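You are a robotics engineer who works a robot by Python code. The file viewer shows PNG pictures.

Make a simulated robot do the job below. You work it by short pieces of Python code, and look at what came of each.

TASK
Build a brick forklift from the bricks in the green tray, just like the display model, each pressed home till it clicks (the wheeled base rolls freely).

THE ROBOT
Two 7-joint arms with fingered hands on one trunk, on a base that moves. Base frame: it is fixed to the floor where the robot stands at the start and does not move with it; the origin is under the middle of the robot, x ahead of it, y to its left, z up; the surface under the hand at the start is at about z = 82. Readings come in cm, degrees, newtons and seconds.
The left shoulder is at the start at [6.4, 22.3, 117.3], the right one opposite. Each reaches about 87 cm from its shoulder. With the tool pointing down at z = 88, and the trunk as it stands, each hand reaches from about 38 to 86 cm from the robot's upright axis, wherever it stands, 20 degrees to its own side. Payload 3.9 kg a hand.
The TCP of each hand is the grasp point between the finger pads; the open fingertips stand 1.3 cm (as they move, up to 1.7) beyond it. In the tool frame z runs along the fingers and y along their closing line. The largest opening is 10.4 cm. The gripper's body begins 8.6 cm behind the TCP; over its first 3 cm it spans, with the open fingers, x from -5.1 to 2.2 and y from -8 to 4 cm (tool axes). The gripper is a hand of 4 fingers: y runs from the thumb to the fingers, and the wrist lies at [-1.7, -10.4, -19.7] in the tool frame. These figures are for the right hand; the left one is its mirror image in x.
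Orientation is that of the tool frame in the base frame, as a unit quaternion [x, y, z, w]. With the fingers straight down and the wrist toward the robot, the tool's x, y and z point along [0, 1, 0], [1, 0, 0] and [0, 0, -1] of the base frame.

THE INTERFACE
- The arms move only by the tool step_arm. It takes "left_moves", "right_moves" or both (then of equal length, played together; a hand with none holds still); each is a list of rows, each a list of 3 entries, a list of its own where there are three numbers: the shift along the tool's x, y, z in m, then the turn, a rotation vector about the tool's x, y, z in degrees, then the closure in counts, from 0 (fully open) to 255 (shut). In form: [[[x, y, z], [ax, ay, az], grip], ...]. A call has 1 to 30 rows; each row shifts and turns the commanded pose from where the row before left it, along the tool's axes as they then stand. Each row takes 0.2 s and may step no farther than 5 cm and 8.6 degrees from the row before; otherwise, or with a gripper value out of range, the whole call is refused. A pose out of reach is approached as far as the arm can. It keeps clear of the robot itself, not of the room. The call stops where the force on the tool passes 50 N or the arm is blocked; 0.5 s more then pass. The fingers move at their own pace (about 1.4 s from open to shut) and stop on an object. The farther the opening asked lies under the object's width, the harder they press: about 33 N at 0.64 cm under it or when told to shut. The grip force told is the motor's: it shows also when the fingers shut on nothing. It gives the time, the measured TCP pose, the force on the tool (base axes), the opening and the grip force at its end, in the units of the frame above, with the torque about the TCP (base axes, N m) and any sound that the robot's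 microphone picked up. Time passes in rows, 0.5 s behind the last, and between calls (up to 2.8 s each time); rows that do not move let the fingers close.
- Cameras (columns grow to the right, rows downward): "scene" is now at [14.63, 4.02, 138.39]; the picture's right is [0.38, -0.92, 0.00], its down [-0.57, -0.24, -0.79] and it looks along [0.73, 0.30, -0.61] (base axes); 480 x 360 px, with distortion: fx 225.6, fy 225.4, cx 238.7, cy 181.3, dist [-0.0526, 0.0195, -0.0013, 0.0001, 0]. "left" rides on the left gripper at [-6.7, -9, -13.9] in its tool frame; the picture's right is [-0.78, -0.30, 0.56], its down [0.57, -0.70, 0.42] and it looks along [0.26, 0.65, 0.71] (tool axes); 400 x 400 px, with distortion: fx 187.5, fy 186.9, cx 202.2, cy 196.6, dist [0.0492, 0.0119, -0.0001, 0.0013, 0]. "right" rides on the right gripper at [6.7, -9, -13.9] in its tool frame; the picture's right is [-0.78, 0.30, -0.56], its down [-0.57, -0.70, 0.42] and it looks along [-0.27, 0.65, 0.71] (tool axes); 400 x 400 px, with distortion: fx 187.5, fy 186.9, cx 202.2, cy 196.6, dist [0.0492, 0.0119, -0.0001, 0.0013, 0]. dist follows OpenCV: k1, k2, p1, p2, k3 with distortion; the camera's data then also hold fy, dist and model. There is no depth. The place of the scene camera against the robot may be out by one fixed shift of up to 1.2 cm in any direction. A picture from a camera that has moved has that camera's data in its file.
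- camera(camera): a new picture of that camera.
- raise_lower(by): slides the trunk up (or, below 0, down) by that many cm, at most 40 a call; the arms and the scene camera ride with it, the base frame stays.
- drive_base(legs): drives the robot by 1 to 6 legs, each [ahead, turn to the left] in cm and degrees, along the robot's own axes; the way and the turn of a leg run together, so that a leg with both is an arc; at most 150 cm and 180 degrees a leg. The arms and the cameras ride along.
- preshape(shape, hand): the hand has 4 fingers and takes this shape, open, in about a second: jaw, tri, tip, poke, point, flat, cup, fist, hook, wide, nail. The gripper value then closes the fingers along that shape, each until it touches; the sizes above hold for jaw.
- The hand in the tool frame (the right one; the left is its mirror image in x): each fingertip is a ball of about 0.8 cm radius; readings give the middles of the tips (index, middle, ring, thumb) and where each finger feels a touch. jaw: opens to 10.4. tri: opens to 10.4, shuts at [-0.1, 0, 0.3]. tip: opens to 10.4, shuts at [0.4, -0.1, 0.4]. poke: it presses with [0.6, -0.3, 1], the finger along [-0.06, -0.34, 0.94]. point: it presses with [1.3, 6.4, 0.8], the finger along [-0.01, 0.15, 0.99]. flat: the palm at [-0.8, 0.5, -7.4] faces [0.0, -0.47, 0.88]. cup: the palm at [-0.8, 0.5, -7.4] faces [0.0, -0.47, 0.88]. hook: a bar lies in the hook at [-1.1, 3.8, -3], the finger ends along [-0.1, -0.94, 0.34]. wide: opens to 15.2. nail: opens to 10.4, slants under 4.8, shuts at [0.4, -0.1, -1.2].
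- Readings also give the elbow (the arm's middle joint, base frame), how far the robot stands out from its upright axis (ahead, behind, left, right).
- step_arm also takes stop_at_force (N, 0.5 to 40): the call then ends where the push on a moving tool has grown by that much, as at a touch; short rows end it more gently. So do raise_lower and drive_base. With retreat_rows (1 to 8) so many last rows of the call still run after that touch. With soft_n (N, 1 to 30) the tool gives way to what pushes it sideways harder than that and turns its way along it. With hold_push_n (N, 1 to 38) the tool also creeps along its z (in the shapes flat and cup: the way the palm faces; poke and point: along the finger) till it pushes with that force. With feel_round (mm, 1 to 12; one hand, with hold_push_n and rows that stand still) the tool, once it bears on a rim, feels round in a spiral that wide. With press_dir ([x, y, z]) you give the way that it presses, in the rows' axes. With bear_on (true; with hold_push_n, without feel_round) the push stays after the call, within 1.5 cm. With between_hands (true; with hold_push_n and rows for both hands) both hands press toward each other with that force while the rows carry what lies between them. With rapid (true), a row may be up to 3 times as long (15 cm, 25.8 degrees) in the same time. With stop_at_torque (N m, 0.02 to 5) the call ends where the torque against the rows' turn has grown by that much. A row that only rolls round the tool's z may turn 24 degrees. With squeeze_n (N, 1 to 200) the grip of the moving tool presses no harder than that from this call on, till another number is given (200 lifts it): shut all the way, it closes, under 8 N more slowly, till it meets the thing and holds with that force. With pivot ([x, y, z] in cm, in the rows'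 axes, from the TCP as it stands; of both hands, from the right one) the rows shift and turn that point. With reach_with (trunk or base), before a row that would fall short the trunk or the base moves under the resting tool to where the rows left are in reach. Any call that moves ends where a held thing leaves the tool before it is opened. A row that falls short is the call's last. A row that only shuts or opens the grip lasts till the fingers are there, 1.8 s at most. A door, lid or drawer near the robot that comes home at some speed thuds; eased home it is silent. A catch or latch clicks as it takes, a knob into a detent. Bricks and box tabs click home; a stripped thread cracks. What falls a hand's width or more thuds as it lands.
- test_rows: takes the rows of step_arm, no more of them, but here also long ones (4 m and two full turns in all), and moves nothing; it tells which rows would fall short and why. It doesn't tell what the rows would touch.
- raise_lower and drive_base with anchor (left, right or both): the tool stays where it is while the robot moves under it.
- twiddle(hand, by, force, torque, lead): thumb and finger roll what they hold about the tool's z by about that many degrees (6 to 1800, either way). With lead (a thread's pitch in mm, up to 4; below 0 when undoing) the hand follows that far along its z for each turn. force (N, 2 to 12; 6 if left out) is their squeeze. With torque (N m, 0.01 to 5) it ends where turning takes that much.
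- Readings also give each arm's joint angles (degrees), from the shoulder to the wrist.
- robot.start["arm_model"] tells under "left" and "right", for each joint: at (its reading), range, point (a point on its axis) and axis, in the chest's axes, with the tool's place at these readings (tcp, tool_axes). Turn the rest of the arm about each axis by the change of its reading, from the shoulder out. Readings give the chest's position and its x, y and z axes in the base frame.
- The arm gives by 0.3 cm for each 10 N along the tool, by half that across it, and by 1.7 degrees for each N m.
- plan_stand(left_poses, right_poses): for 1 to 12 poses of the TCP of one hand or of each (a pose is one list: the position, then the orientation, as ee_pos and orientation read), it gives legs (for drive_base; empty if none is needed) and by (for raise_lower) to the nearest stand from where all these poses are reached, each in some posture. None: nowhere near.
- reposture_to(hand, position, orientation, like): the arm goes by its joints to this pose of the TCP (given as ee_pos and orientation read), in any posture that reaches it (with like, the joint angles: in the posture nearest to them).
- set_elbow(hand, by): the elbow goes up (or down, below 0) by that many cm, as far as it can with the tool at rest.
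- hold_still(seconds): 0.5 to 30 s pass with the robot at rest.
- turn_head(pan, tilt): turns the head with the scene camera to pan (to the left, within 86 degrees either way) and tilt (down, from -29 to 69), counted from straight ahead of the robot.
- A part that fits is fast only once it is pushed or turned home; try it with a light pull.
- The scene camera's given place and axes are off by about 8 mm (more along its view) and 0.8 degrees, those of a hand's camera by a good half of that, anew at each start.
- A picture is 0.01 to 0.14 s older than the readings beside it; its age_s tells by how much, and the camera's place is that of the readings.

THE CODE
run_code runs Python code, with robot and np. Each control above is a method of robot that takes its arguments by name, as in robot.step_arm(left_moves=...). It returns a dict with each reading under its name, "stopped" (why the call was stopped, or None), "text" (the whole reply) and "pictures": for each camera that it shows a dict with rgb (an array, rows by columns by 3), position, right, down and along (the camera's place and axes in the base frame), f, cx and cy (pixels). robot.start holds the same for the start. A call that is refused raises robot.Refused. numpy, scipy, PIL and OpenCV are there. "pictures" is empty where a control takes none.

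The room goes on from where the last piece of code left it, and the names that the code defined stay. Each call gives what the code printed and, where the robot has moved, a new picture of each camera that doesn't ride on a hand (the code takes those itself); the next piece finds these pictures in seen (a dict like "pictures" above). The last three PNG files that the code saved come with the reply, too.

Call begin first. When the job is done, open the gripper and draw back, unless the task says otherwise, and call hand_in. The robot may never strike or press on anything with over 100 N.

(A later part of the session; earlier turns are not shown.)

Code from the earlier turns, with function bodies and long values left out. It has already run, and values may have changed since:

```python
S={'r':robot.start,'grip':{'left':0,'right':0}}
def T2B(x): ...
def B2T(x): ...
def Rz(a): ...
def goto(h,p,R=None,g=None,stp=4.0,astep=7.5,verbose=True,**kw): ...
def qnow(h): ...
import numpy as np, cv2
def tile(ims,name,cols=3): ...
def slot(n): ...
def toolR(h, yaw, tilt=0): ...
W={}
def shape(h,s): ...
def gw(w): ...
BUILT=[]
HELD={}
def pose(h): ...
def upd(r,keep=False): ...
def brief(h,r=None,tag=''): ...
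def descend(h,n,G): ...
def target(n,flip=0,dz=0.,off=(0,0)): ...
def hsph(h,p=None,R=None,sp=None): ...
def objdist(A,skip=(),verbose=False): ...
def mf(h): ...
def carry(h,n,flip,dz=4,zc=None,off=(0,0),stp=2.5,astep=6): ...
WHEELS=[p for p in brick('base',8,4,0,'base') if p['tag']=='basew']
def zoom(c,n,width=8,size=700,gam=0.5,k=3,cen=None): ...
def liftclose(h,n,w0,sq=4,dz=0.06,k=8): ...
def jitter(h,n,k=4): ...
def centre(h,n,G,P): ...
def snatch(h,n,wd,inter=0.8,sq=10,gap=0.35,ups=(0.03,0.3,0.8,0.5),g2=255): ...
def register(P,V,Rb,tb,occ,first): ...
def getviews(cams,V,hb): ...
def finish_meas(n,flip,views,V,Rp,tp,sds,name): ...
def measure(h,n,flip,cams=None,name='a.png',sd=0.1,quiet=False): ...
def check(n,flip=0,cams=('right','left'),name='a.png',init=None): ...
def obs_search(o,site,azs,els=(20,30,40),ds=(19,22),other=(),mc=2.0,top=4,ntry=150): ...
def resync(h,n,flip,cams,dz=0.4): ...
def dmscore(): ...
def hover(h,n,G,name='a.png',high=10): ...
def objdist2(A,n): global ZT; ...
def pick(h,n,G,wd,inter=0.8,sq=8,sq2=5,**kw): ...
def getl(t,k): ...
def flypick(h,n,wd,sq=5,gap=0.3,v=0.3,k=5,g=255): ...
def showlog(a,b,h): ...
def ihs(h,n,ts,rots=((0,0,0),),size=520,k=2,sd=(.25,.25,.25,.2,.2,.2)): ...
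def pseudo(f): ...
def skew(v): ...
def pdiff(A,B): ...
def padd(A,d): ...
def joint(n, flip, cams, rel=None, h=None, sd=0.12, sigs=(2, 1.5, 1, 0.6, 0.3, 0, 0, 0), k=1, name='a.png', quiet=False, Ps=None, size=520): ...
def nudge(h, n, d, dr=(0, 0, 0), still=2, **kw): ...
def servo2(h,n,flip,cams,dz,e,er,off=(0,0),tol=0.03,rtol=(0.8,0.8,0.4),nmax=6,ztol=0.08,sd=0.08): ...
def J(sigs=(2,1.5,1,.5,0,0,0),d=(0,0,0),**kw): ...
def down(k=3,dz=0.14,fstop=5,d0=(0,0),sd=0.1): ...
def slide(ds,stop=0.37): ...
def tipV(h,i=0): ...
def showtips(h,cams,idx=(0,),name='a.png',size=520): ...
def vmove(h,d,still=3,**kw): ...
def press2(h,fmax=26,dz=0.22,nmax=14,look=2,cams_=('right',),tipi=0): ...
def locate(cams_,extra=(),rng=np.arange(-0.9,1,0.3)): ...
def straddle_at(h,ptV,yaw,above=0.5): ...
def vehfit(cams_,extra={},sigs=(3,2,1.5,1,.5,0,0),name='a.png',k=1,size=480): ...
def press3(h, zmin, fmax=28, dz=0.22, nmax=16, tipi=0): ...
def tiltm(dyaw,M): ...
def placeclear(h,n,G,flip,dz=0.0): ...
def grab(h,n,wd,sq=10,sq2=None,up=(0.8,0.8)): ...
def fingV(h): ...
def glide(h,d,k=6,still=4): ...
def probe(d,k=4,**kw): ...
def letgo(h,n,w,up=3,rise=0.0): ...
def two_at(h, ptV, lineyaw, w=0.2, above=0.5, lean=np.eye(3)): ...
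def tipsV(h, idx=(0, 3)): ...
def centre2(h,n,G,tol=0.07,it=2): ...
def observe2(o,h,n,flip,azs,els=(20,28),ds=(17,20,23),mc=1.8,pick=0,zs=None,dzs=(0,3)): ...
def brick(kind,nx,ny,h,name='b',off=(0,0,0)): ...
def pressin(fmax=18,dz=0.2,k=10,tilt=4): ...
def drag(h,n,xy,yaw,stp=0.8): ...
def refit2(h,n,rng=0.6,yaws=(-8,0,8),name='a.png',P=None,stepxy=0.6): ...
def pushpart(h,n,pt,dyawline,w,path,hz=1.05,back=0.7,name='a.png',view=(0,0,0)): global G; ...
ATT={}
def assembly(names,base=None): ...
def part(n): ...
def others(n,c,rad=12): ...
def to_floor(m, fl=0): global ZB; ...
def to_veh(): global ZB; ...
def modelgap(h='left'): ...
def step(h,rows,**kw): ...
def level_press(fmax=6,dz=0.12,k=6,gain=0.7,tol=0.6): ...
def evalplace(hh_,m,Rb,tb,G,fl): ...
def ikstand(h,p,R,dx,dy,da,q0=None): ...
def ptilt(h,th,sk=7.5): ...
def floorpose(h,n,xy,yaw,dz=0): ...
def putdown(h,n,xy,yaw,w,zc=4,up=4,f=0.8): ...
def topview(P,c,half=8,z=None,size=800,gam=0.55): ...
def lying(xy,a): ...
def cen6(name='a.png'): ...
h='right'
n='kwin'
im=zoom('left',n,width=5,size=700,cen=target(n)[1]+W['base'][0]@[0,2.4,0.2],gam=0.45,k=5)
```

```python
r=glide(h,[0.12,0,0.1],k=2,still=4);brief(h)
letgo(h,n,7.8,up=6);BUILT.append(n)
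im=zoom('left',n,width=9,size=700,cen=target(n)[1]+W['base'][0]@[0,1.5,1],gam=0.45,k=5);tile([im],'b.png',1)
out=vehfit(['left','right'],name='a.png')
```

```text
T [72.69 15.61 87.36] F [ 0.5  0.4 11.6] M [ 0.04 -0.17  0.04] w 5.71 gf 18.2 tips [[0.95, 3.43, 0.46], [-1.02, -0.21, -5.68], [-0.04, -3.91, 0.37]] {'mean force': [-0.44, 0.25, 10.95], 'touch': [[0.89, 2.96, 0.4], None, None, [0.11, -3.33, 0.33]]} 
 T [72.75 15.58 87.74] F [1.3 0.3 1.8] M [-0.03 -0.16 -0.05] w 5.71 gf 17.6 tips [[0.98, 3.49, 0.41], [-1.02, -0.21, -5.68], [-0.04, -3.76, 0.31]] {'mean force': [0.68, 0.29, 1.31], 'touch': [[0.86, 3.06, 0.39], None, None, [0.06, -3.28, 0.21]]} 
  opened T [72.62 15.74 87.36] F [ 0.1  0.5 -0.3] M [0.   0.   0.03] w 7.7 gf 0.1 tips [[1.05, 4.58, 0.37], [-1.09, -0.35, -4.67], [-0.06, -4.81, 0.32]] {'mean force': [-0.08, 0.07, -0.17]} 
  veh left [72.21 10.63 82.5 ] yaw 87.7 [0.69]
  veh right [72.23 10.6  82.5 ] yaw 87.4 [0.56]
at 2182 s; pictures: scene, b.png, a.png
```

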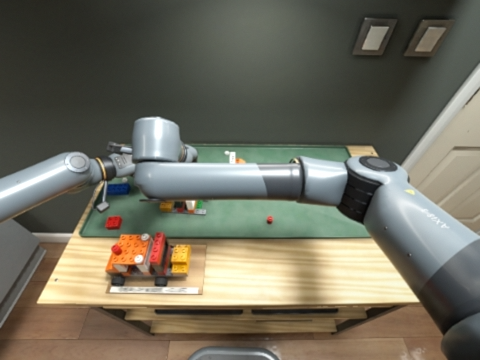

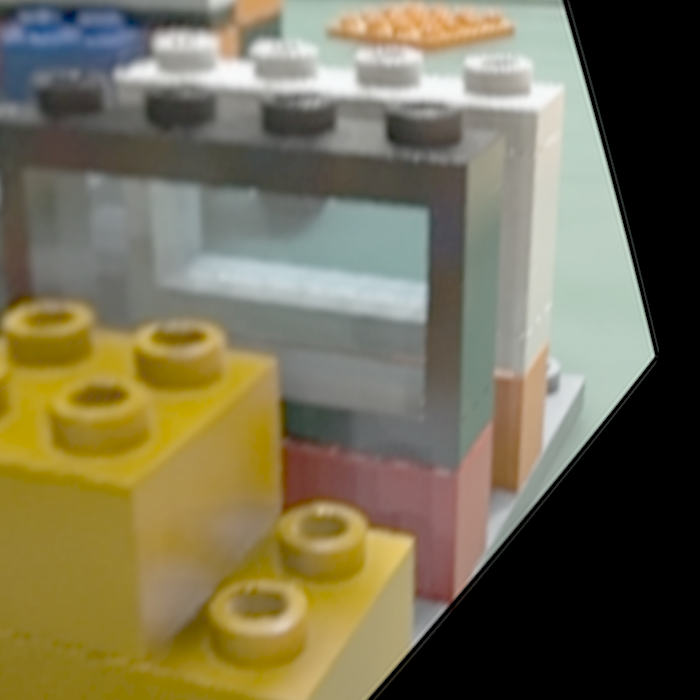

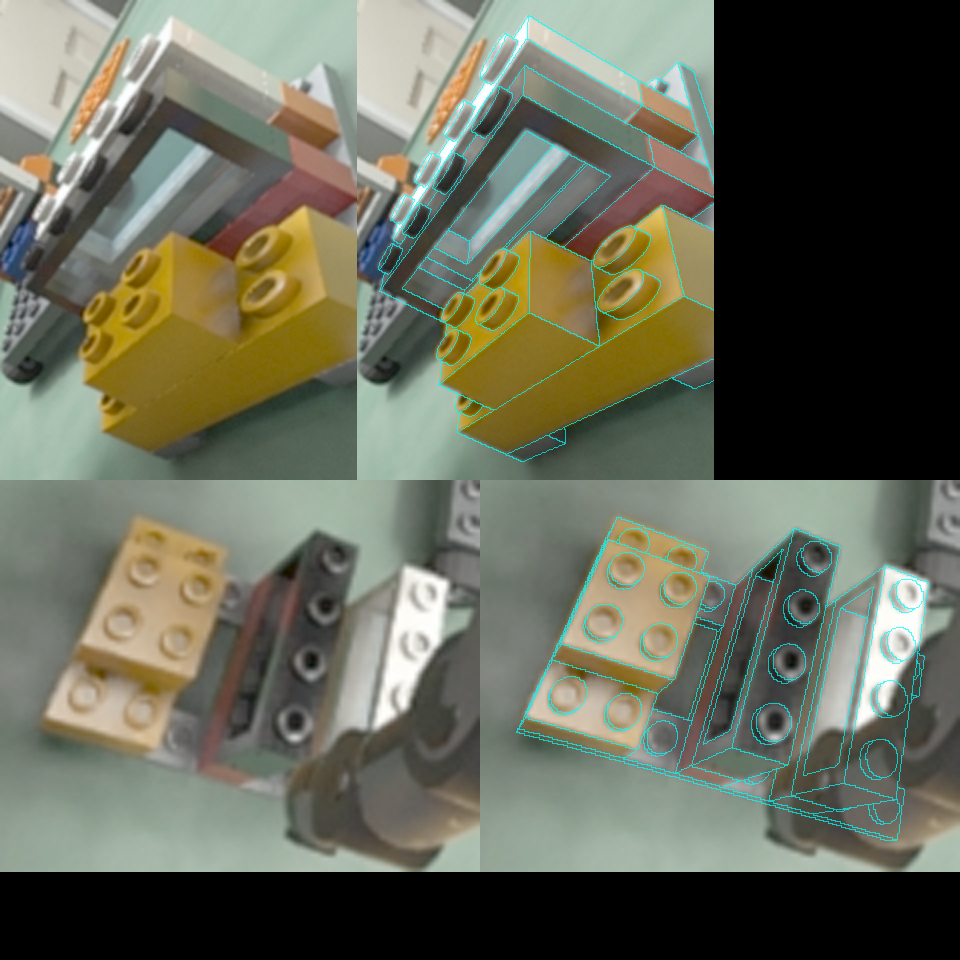

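```python
goto('left',pose('left')[0]+T2B([0,7,11]),verbose=False,stop_at_force=5)
goto('right',pose('right')[0]+T2B([0,0,6]),verbose=False,stop_at_force=5)
goto('right',T2B([78,-22,101]),toolR('right',30),verbose=False)
print([ (p['c'] if 'c' in p else p) for p in WHEELS][:2])
h='left';n='kwin';flip=0;shape(h,'tip')
UNIT=list(BUILT);W[n]=target(n);ATT[n]=[m for m in UNIT if m!=n];BUILT[:]=[]
to_veh()
G=dict(dyaw=-82.5,pt=(0.08,0,2.3),tp=(-0.5,-0.1,0.36),w=8.2,hov=3.5)
P=hover(h,n,G,high=7,name='b.png');print('gap',modelgap(h))
```

```text
[array([-5.  , -1.85]), array([-5.  , -1.85])]
hover [72.49 16.81 87.72] yaw 5 [ 82.  84. -74. 142. 162.  85. -90.] 43.94 2 other arm 24.0 forearm (np.float64(13.924910600828156), 'model')
Traceback (most recent call last):
  File "code277", line 9, in <module>
    P=hover(h,n,G,high=7,name='b.png');print('gap',modelgap(h))
Halt: reach
at 2194 s; pictures: scene
```

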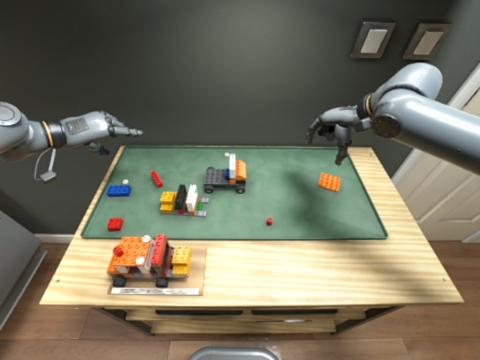

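```python
print(qnow(h),B2T(pose(h)[0]))
goto(h,T2B([80,30,101]),toolR(h,-50),g=gw(8.2));print(qnow(h))
goto(h,T2B([78,24,100]),toolR(h,-15));print(qnow(h),modelgap(h))
P=hover(h,n,G,high=7,name='b.png');print('gap',modelgap(h),qnow(h))
```

```text
[ 14.3  85.8 -15.9 106.2 133.5 -28.4 -80.4] [81.66 31.71 99.59]
left at T [ 79.98  30.01 100.92] err 0.08 0.2 F [-0.5, -0.7, 0.1] w 7.8
[ 49.5  83.2 -41.9 102.3 105.2 -59.5 -22.7]
left at T [ 77.96  23.99 100.08] err 0.09 0.1 F [0.3, 1.4, 0.2] w 7.92
[ 48.7  85.  -47.9 123.5  66.6 -58.   42.6] 14.583685507985672
hover [72.49 16.81 87.72] yaw 5 [ 34.  65. -56. 129.  26. -76.  78.] 0.0 15 other arm 24.0 forearm (np.float64(5.927753966704403), 'model')
refit kwin [72.27 16.07 85.06] yaw 87.5 moved [-0.16 -0.15  0.  ] -0.2 [0.72]
  clearance at grasp (np.float64(3.960000000000008), 'floor') excl. floor (4.79, 'base') x range low 66.5 78.0 y 15.1 17.1
gap 7.838469443230531 [ 43.6  70.9 -60.6 132.3  33.3 -75.6  81.5]
at 2206 s; pictures: scene, b.png
```

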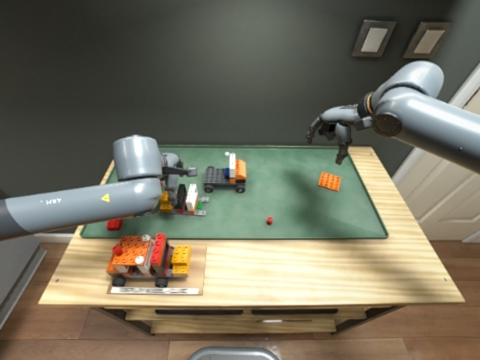

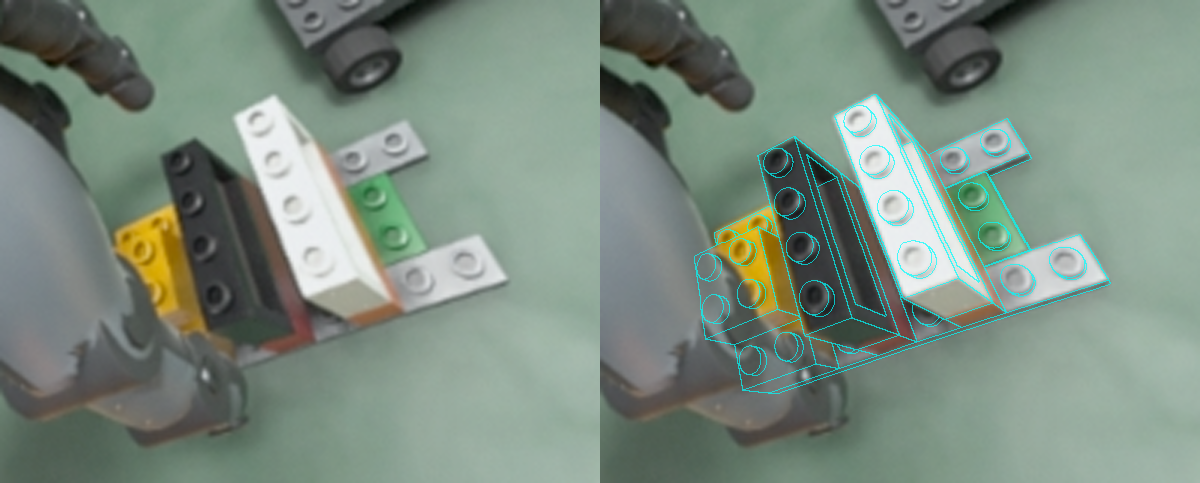

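```python
P=descend(h,n,G)
centre2(h,n,G,it=2,tol=0.06)
r=upd(robot.hold_still(seconds=6),keep=True);F0=np.array(r['left_mean force']) if 'left_mean force' in r else None;print(F0,[k for k in r if 'mean' in k])
ok=grab(h,n,6.4,14,18,up=(0.4,0.5,0.6))
if ok:
    r=upd(robot.hold_still(seconds=6),keep=True);print(r.get('left_mean force'),r['left_moment'])
    tile([ihs(h,n,[HELD[n][2]],size=600)],'a.png',1)
```

```text
T [72.39 16.58 87.68] F [ 0.2  0.  -0.7] M [-0.02 -0.02  0.01] w 7.92 gf 0.1 tips [[-1.08, 4.74, 0.41], [1.12, -0.32, -4.56], [-0.02, -5.02, 0.28]] {'mean force': [-0.36, -0.47, 0.39]} 
in tool [-0.4   0.05  0.44] want (-0.5, -0.1, 0.36) dyaw -0.0 [0.74]
  off [0.1  0.14 0.06] z 85.08 dyaw -0.1 [0.75]
  off [0.01 0.01 0.04] z 85.06 dyaw -0.1 [0.75]
[-0.03  0.11 -0.04] ['left_mean force', 'right_mean force']
  shut T [72.46 16.88 87.72] F [-0.8 -1.  -0.3] M [-0.   -0.03  0.01] w 5.92 gf 14.4 tips [[-0.98, 3.67, 0.35], [1.09, -0.32, -5.12], [0.21, -3.76, 0.35]] {'touch': [[-0.97, 3.13, 0.48], None, None, [0.12, -3.24, 0.33]]} 
  lift T [72.38 16.89 89.22] F [-0.4 -0.2 -0.5] M [ 0.   -0.02  0.02] w 5.82 gf 14.1 tips [[-0.98, 3.67, 0.35], [1.17, -0.22, -5.7], [0.12, -3.78, 0.32]] {'touch': [[-0.86, 3.11, 0.45], None, None, [0.05, -3.17, 0.3]]} 
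  held T [72.4  16.88 89.21] F [ 0.8  0.  -0.7] M [-0.01 -0.01 -0.02] w 5.8 gf 17.7 tips [[-1.08, 3.49, 0.38], [1.17, -0.22, -5.7], [-0.08, -3.8, 0.26]] {'mean force': [0.16, -0.18, -0.46], 'touch': [[-0.94, 3.08, 0.55], None, None, [0.02, -3.11, 0.28]]} 
[0.06, -0.02, -0.61] [0.01, -0.02, -0.01]
  ih 0.75 [-0.55 -0.16  2.72] [-0.3  0.   0.4] z 86.54
at 2225 s; pictures: scene, a.png
```

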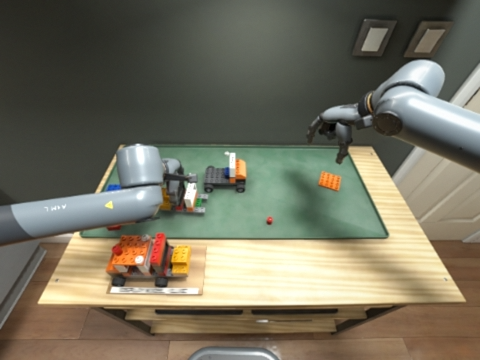

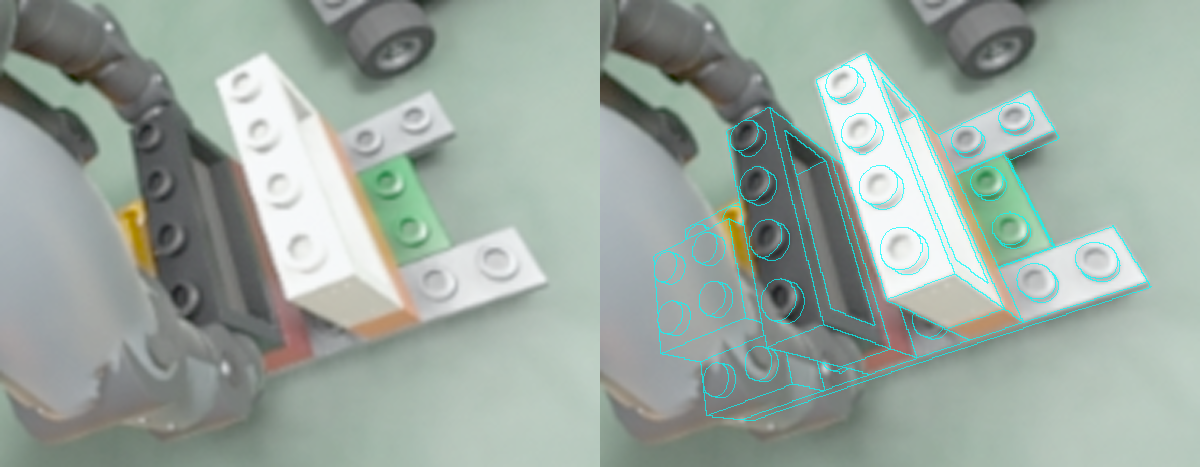

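```python
carry(h,n,flip,dz=2.5,zc=94.5,off=(2.8,0),stp=1.5,astep=4)
out=vehfit(['left'],sigs=(3,2,1.5,1,.5,0,0),name='b.png')
O=observe2('right',h,n,flip,azs=(-120,-130,-140),els=(15,22,30),ds=(19,22,25),zs=-2.0,dzs=(0,2.5))
cams=['right','left']
out=vehfit(cams,sigs=(4,3,2,1.5,1,.5,0,0),name='b.png')
e,er=joint(n,flip,cams,h=h,sd=0.3)
```

```text
carry to [82.2  13.19 93.46] yaw 9 [ 58.  56. -64. 111.  40. -78.  79.] 0.0 33
  to other arm 20.8
 T [82.27 13.31 93.42] F [-1.1 -0.7 -0.4] M [-0.02  0.01  0.  ] w 5.76 gf 18.3 tips [[-1.08, 3.49, 0.38], [1.17, -0.22, -5.7], [-0.08, -3.8, 0.26]] {'mean force': [-0.15, -0.42, -0.81], 'touch': [[-0.86, 3.08, 0.4], None, None, [-0.09, -3.2, 0.23]]} 
  veh left [82.17  4.07 85.68] yaw 91.2 [0.77]
[81.9 -6.  92.5] (-140, 22, 25, 0.5, -0.45) hand 2.8 obj 2.8 [ 33.  47. -58. 113. -13. -48.  41.] 31
[84.6 -5.6 92.8] (-130, 22, 25, 0.5, -0.45) hand 3.9 obj 2.8 [ 34.  47. -54. 108.  -3. -33.  28.] 36
[85.3  3.5 94.7] (-130, 30, 22, 0.55, 0.45) hand 3.4 obj 1.9 [ 32.  35. -48.  95.  28.  -1.  29.] 49
obs [81.83 -6.02 92.45] elbow [ 43.89 -40.33 101.69]
  veh right [81.88  4.   85.68] yaw 90.9 [0.62]
  veh left [82.17  4.07 85.68] yaw 91.2 [0.76]
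  err [ 2.95 -0.21  2.54] rot [-0.2 -0.5 -0.3] sd [0.   0.01 0.01] | veh [ 0.11 -0.3 ] ih [-0.54 -0.15  2.74] chg [0.01 0.01 0.02] sc [[0.69, 0.71], [0.76, 0.75]]
at 2238 s; pictures: scene, b.png, a.png
```

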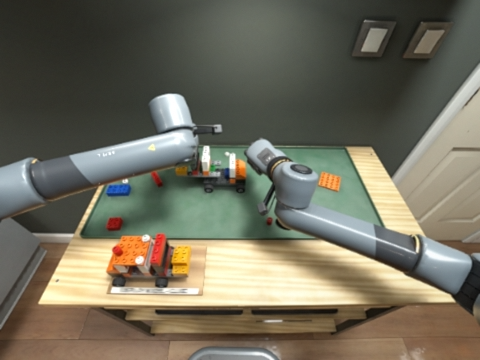

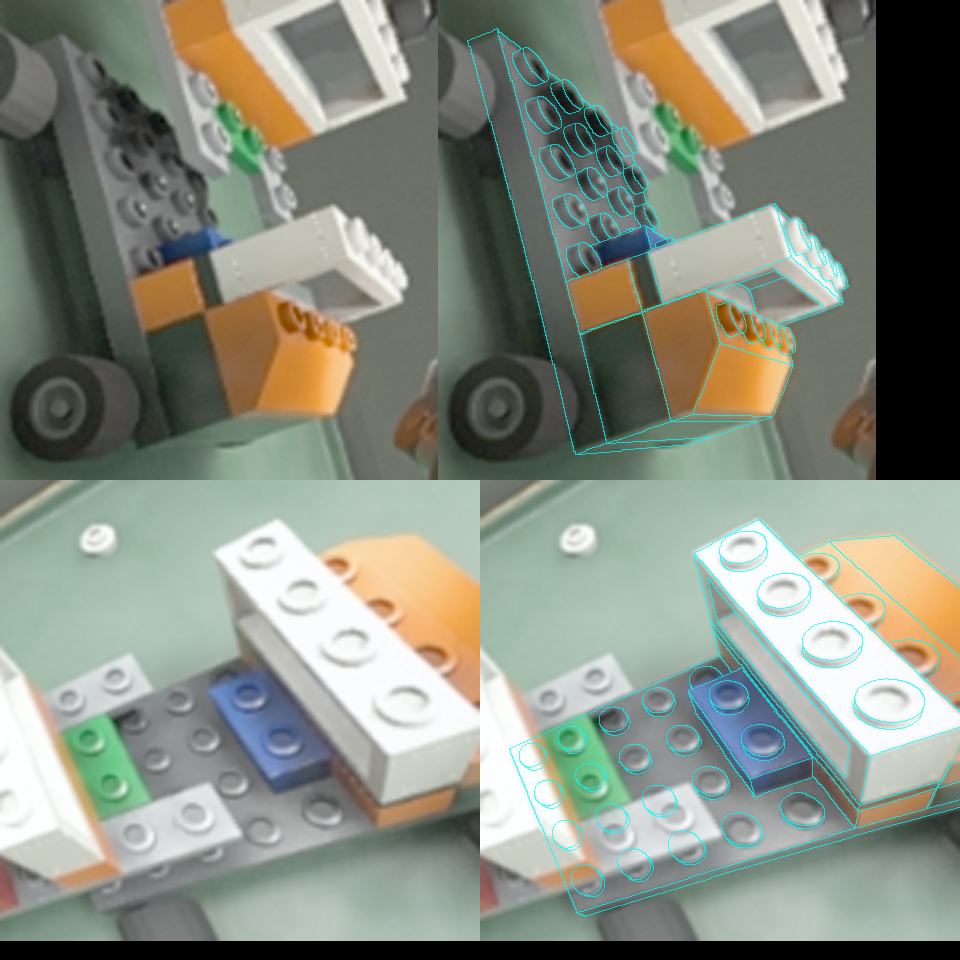

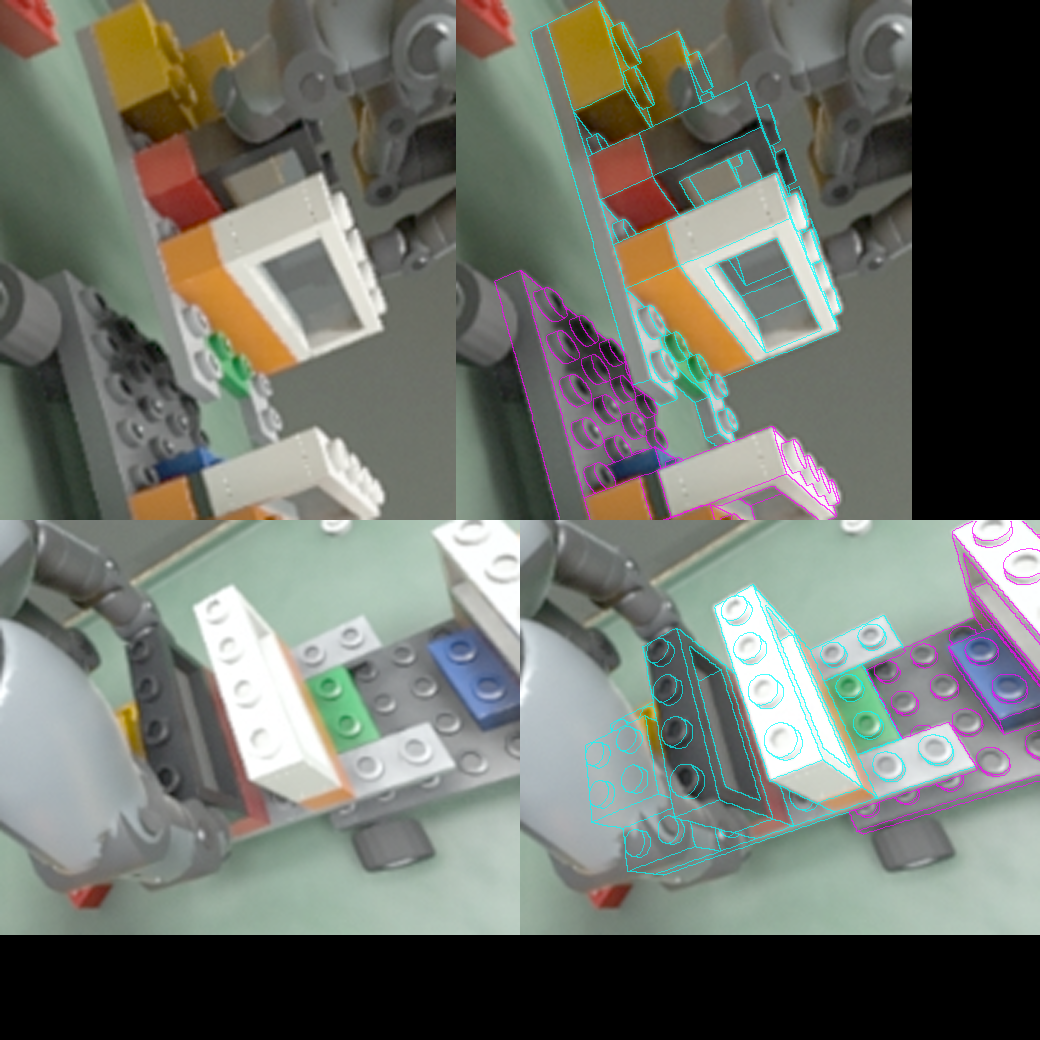

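```python
def upt(pV):
    # where the unit's point that belongs at pV is now, minus pV
    R,t=S['rel'];return (t+R@Rz(flip).T@(np.array(pV,float)-slot(n))-pV)
def ureport(): print('   rear',upt([-1.6,0,0]).round(3),'front',upt([5.6,0,0]).round(3),'near-far z %.2f'%(upt([2,2.4,0])[2]-upt([2,-2.4,0])[2]))
e,er=servo2(h,n,flip,cams,0.9,e,er,off=(2.1,0),tol=0.03,nmax=5,ztol=0.08,rtol=(0.5,0.6,0.25),sd=0.12);ureport()
```

```text
err [2.14 0.02 0.97] rot [-0.1 -0.   0.2] sd [0.   0.01 0.01] | veh [ 0.   -0.02] ih [-0.54 -0.15  2.75] chg [-0.  0.  0.] sc [[0.7, 0.7], [0.76, 0.76]]
  err [2.14 0.   0.92] rot [-0.1  0.   0.2] sd [0.   0.01 0.01] | veh [0.   0.01] ih [-0.54 -0.15  2.75] chg [ 0. -0. -0.] sc [[0.7, 0.7], [0.76, 0.76]]
  err [ 2.04 -0.01  0.89] rot [-0.1 -0.1 -0.3] sd [0.   0.01 0.01] | veh [-0.01  0.  ] ih [-0.54 -0.15  2.75] chg [ 0. -0. -0.] sc [[0.7, 0.7], [0.76, 0.76]]
  err [ 2.14 -0.04  0.93] rot [-0.1  0.1  0.2] sd [0.   0.01 0.01] | veh [ 0.01 -0.01] ih [-0.54 -0.15  2.75] chg [-0.  0.  0.] sc [[0.7, 0.7], [0.76, 0.76]]
  err [2.04 0.04 0.92] rot [-0.1 -0.1  0.2] sd [0.   0.01 0.01] | veh [-0.  0.] ih [-0.54 -0.15  2.74] chg [ 0.   -0.   -0.01] sc [[0.7, 0.7], [0.76, 0.76]]
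   rear [2.05 0.01 0.9 ] front [2.05 0.04 0.92] near-far z -0.01
at 2243 s; pictures: scene, a.png
```

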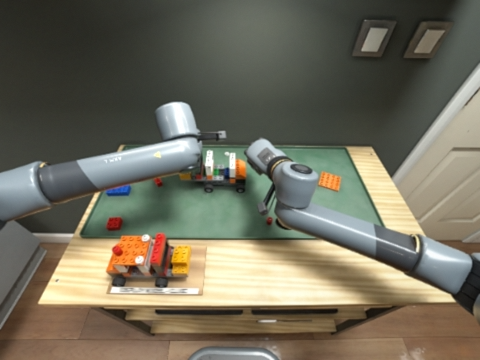

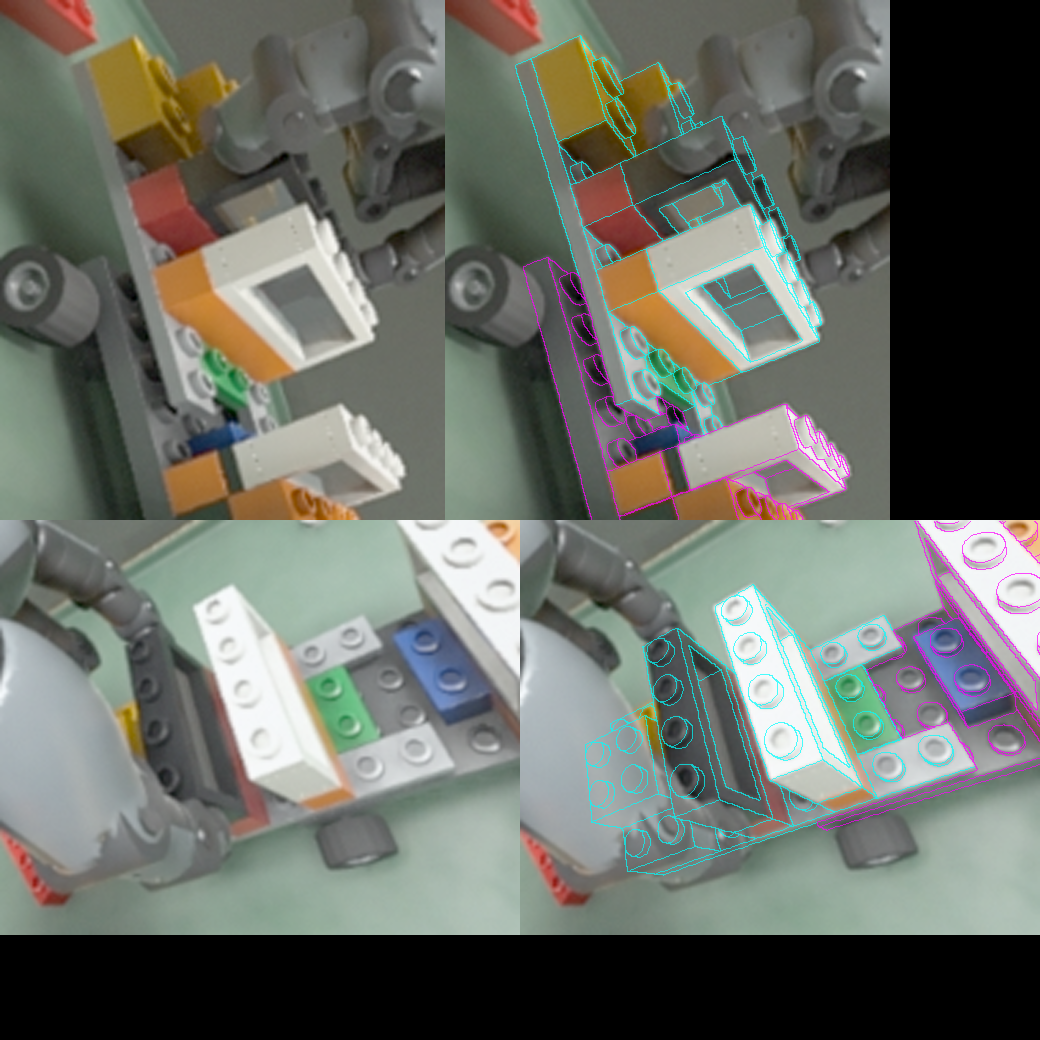

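```python
def stepback(dx,dy=None,dz=0):
    global e,er
    dy=-0.7*upt([-1.6,0,0])[1] if dy is None else dy
    r=glide(h,[dx,dy,dz],k=4,still=4);print('F',(W['base'][0].T@T2B(mf(h))).round(1),r.get('heard',''),end='');e,er=J(d=[dx,dy,dz],sigs=(1.5,1,.5,0,0,0),sd=0.15);ureport()
stepback(-0.3);stepback(-0.2);stepback(-0.2)
```

```text
F [-0.3  0.1 -0.8]   err [1.82 0.02 0.91] rot [-0.1 -0.   0.2] sd [0.   0.01 0.01] | veh [-0.   -0.01] ih [-0.54 -0.15  2.74] chg [-0. -0. -0.] sc [[0.71, 0.7], [0.76, 0.76]]
   rear [ 1.82 -0.01  0.91] front [1.82 0.01 0.91] near-far z -0.01
F [ 0.  -0.3 -0.6]   err [ 1.62 -0.02  0.92] rot [-0.2 -0.   0.2] sd [0.   0.01 0.01] | veh [-0.01  0.01] ih [-0.54 -0.15  2.74] chg [-0.   -0.    0.01] sc [[0.71, 0.7], [0.76, 0.76]]
   rear [ 1.62 -0.05  0.91] front [ 1.62 -0.03  0.92] near-far z -0.01
F [ 0.1 -0.2 -0.7]   err [1.48 0.06 0.91] rot [-0.3  0.   0.3] sd [0.   0.01 0.01] | veh [-0.05  0.  ] ih [-0.55 -0.14  2.75] chg [-0.    0.01  0.  ] sc [[0.71, 0.7], [0.76, 0.77]]
   rear [1.48 0.   0.92] front [1.48 0.04 0.91] near-far z -0.02
at 2248 s; pictures: scene, a.png
```

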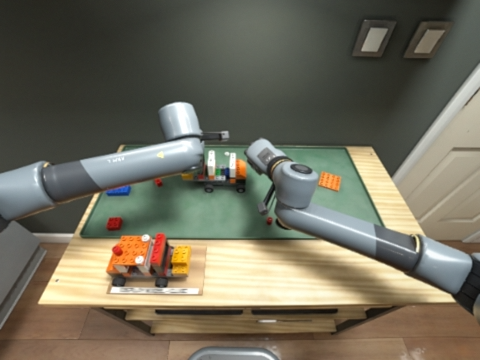

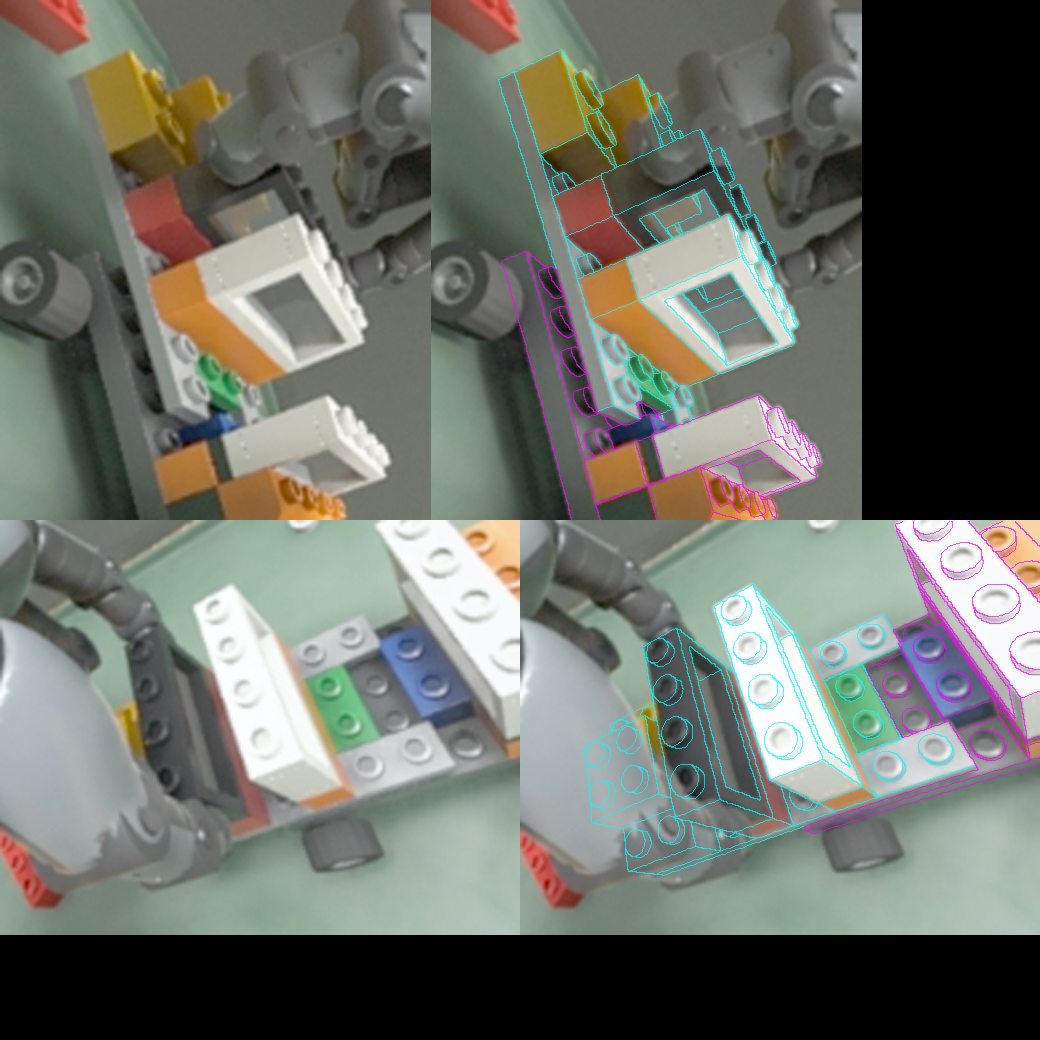

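```python
stepback(-0.25);stepback(-0.3)
```

```text
F [ 0.  -0.1 -0.5]   err [1.39 0.08 0.91] rot [-0.2 -0.3  0.5] sd [0.   0.01 0.01] | veh [-0.19 -0.01] ih [-0.54 -0.15  2.74] chg [ 0.01 -0.   -0.01] sc [[0.72, 0.7], [0.75, 0.77]]
   rear [1.4  0.01 0.87] front [1.4  0.08 0.91] near-far z -0.01
F [ 0.2  0.1 -0.5]   err [1.33 0.07 0.91] rot [-0.1 -0.1  0.4] sd [0.   0.01 0.01] | veh [-0.21  0.  ] ih [-0.54 -0.15  2.73] chg [-0.   -0.   -0.01] sc [[0.71, 0.7], [0.75, 0.76]]
   rear [1.33 0.02 0.9 ] front [1.33 0.07 0.91] near-far z -0.01
at 2252 s; pictures: scene, a.png
```

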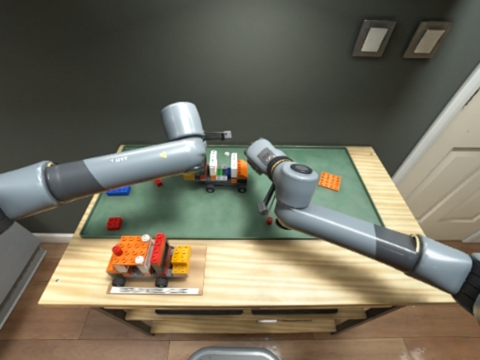

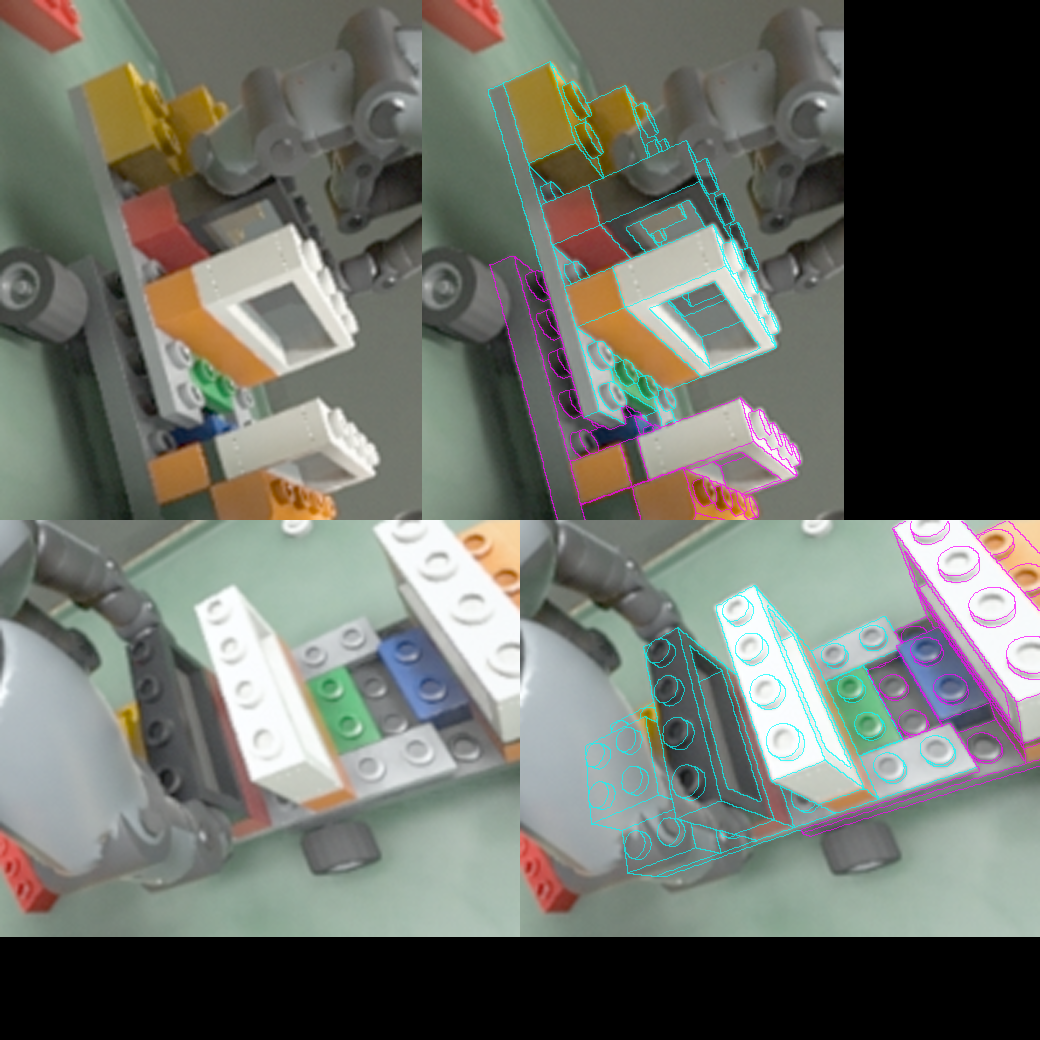

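```python
stepback(0,-0.07);stepback(-0.3,0);stepback(-0.3,0)
print(B2T(W['base'][1]),objdist(hsph('right')))
```

```text
F [-0.1 -0.1 -0.8]   err [1.34 0.05 0.9 ] rot [-0.2 -0.   0.3] sd [0.   0.01 0.01] | veh [-0.02  0.  ] ih [-0.54 -0.15  2.74] chg [-0.01  0.    0.01] sc [[0.71, 0.7], [0.76, 0.76]]
   rear [1.34 0.   0.89] front [1.34 0.04 0.9 ] near-far z -0.01
F [-0.2 -0.  -0.5]   err [1.13 0.02 0.89] rot [-0.1  0.   0.3] sd [0.   0.01 0.01] | veh [0.01 0.  ] ih [-0.54 -0.15  2.75] chg [0.   0.   0.01] sc [[0.71, 0.71], [0.76, 0.76]]
   rear [ 1.13 -0.03  0.9 ] front [1.13 0.01 0.89] near-far z -0.01
F [-0.3  0.1 -0.3]   err [0.77 0.03 0.92] rot [-0.2 -0.   0.3] sd [0.   0.01 0.01] | veh [-0.01 -0.  ] ih [-0.54 -0.15  2.74] chg [ 0.   -0.   -0.01] sc [[0.72, 0.7], [0.76, 0.76]]
   rear [ 0.77 -0.01  0.91] front [0.77 0.02 0.92] near-far z -0.02
[82.19  3.65 85.68] (np.float64(2.6174118765946175), 'base')
at 2257 s; pictures: scene, a.png
```

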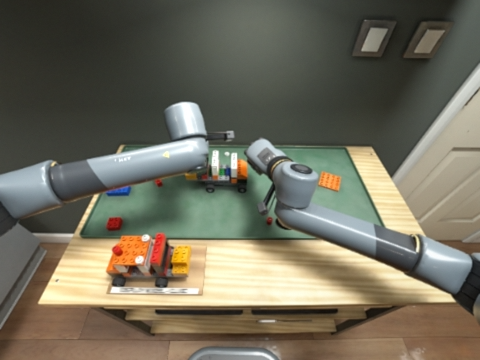

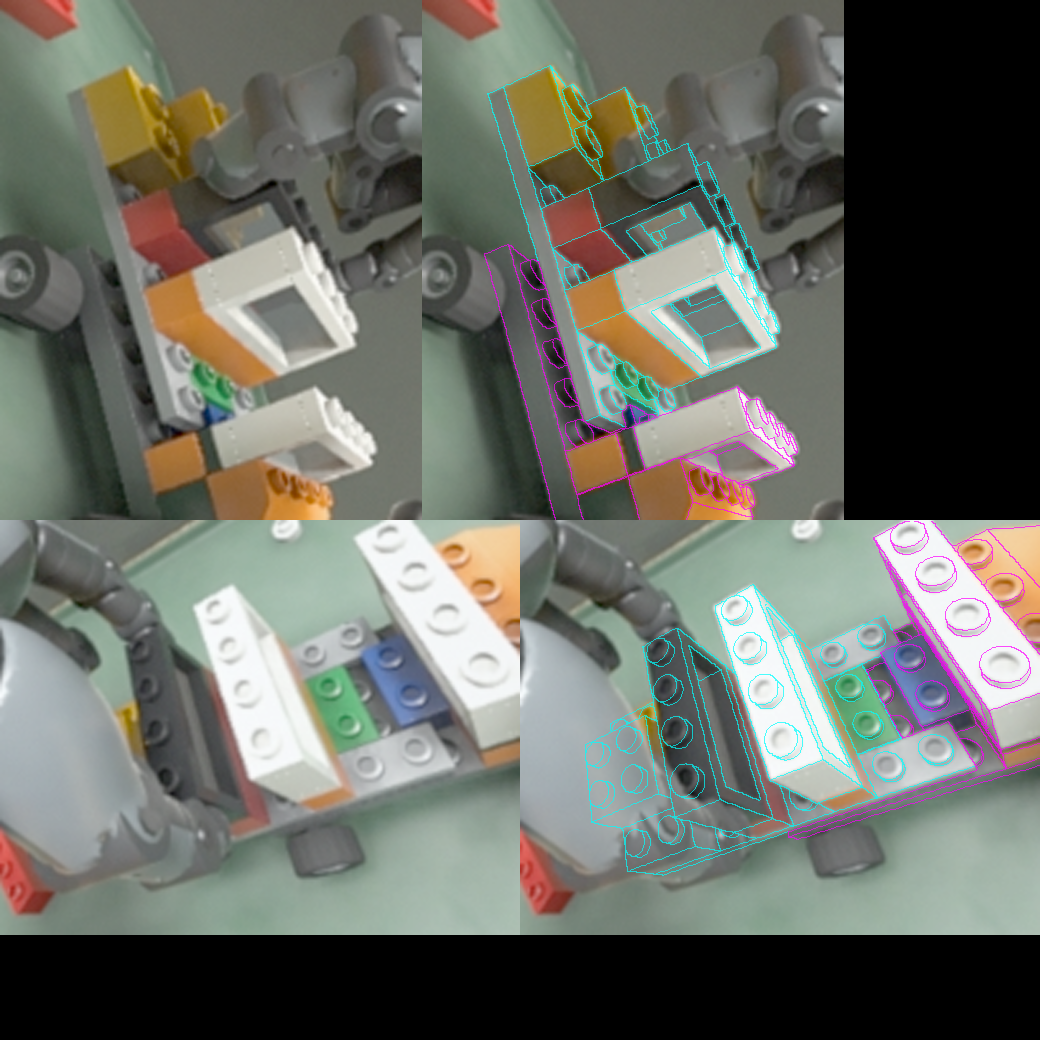

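```python
stepback(-0.35,-0.01,-0.1);stepback(-0.3,-0.4*upt([2,0,0])[1],-0.12);stepback(-0.2,-0.4*upt([2,0,0])[1],-0.08)
```

```text
F [-0.1  0.2 -0.6]   err [0.47 0.05 0.76] rot [-0.2  0.   0.2] sd [0.   0.01 0.01] | veh [-0.03 -0.  ] ih [-0.53 -0.15  2.72] chg [ 0.01 -0.01 -0.02] sc [[0.73, 0.69], [0.77, 0.75]]
   rear [0.47 0.02 0.76] front [0.47 0.04 0.76] near-far z -0.01
F [ 0.1 -0.3 -0.6]   err [ 0.12 -0.01  0.64] rot [-0.2 -0.   0.2] sd [0.   0.01 0.01] | veh [ 0.   -0.01] ih [-0.53 -0.15  2.72] chg [ 0.  0. -0.] sc [[0.73, 0.7], [0.79, 0.75]]
   rear [ 0.12 -0.04  0.64] front [ 0.12 -0.02  0.64] near-far z -0.01
F [ 0.1 -0.2 -0.9]   err [-0.03  0.05  0.54] rot [-0.2 -0.   0.1] sd [0.   0.01 0.01] | veh [-0.05  0.01] ih [-0.53 -0.15  2.71] chg [ 0.   -0.   -0.01] sc [[0.72, 0.7], [0.79, 0.75]]
   rear [-0.03  0.02  0.54] front [-0.03  0.04  0.54] near-far z -0.01
at 2262 s; pictures: scene, a.png
```

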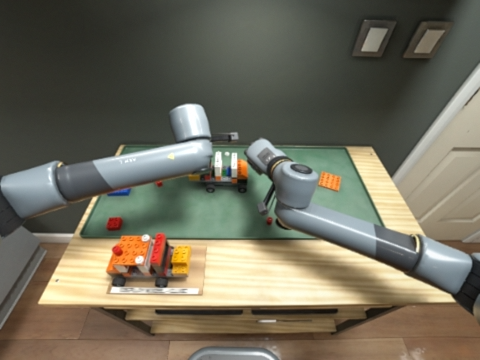

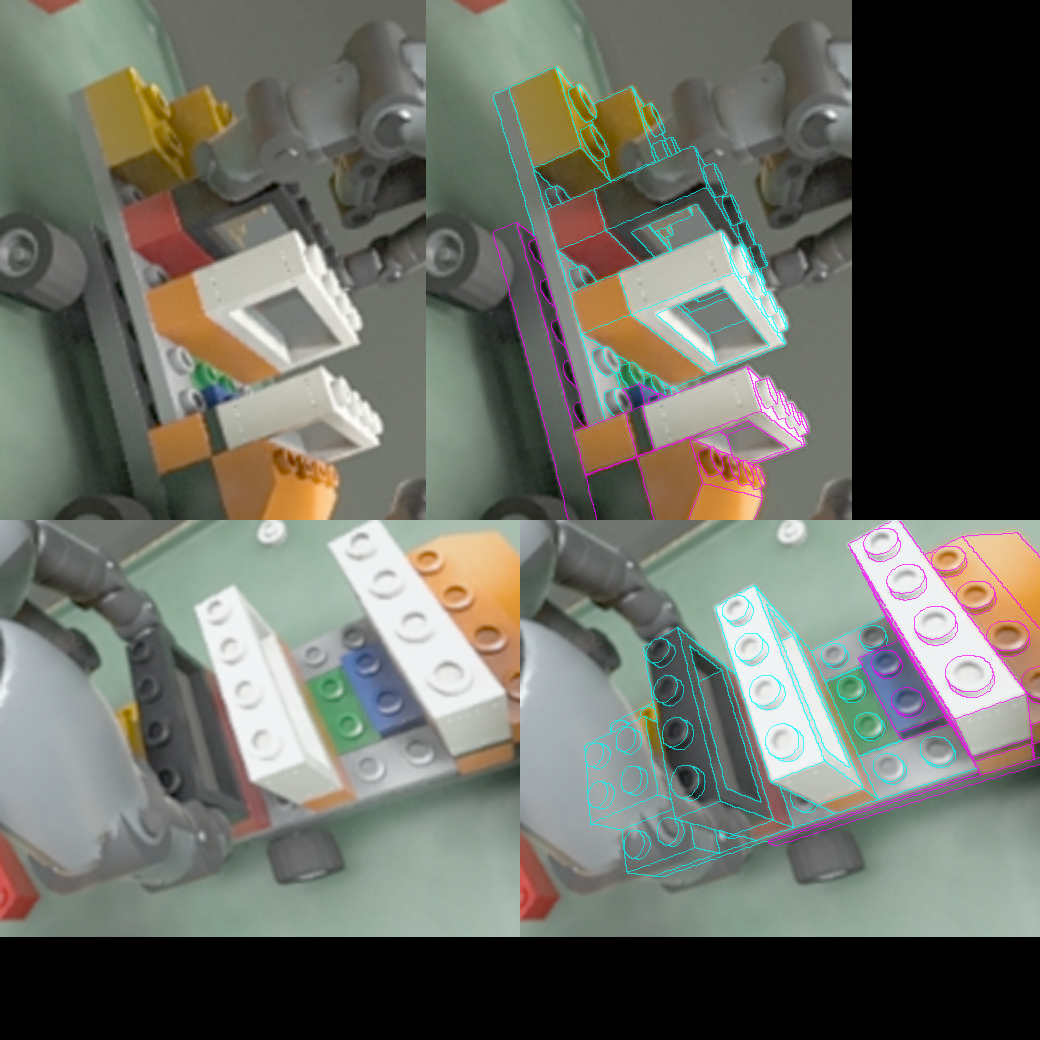

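```python
for i in range(4):
    stepback(-0.0,-0.5*upt([3,0,0])[1] if i==0 else 0,-0.1)
    if mf(h)[2]>0.8: break
```

```text
F [-0.2  0.2 -0.5]   err [-0.03  0.03  0.48] rot [-0.1  0.   0.1] sd [0.   0.01 0.01] | veh [ 0.01 -0.01] ih [-0.53 -0.15  2.72] chg [0.   0.   0.01] sc [[0.73, 0.7], [0.79, 0.75]]
   rear [-0.03  0.    0.49] front [-0.03  0.02  0.48] near-far z -0.01
F [ 0.1  0.4 -0.7]   err [-0.03  0.01  0.44] rot [-0.1  0.   0.2] sd [0.   0.01 0.01] | veh [ 0.   -0.01] ih [-0.53 -0.15  2.72] chg [0. 0. 0.] sc [[0.72, 0.7], [0.8, 0.75]]
   rear [-0.03 -0.02  0.44] front [-0.03 -0.    0.44] near-far z -0.01
F [-0.  0. -0.]   err [0.   0.   0.38] rot [-0.1 -0.   0. ] sd [0.   0.01 0.01] | veh [-0.01  0.01] ih [-0.52 -0.14  2.72] chg [0.01 0.   0.  ] sc [[0.72, 0.7], [0.79, 0.75]]
   rear [ 0.   -0.    0.37] front [ 0.   -0.    0.38] near-far z -0.01
F [-0.1 -0.2  1.7]   err [0.03 0.01 0.34] rot [-0.   0.6 -0. ] sd [0.   0.01 0.01] | veh [-0.06  0.  ] ih [-0.55 -0.15  2.71] chg [-0.02 -0.01 -0.01] sc [[0.73, 0.71], [0.79, 0.75]]
   rear [-0.    0.01  0.41] front [-0.    0.01  0.34] near-far z -0.00
at 2269 s; pictures: scene, a.png
```

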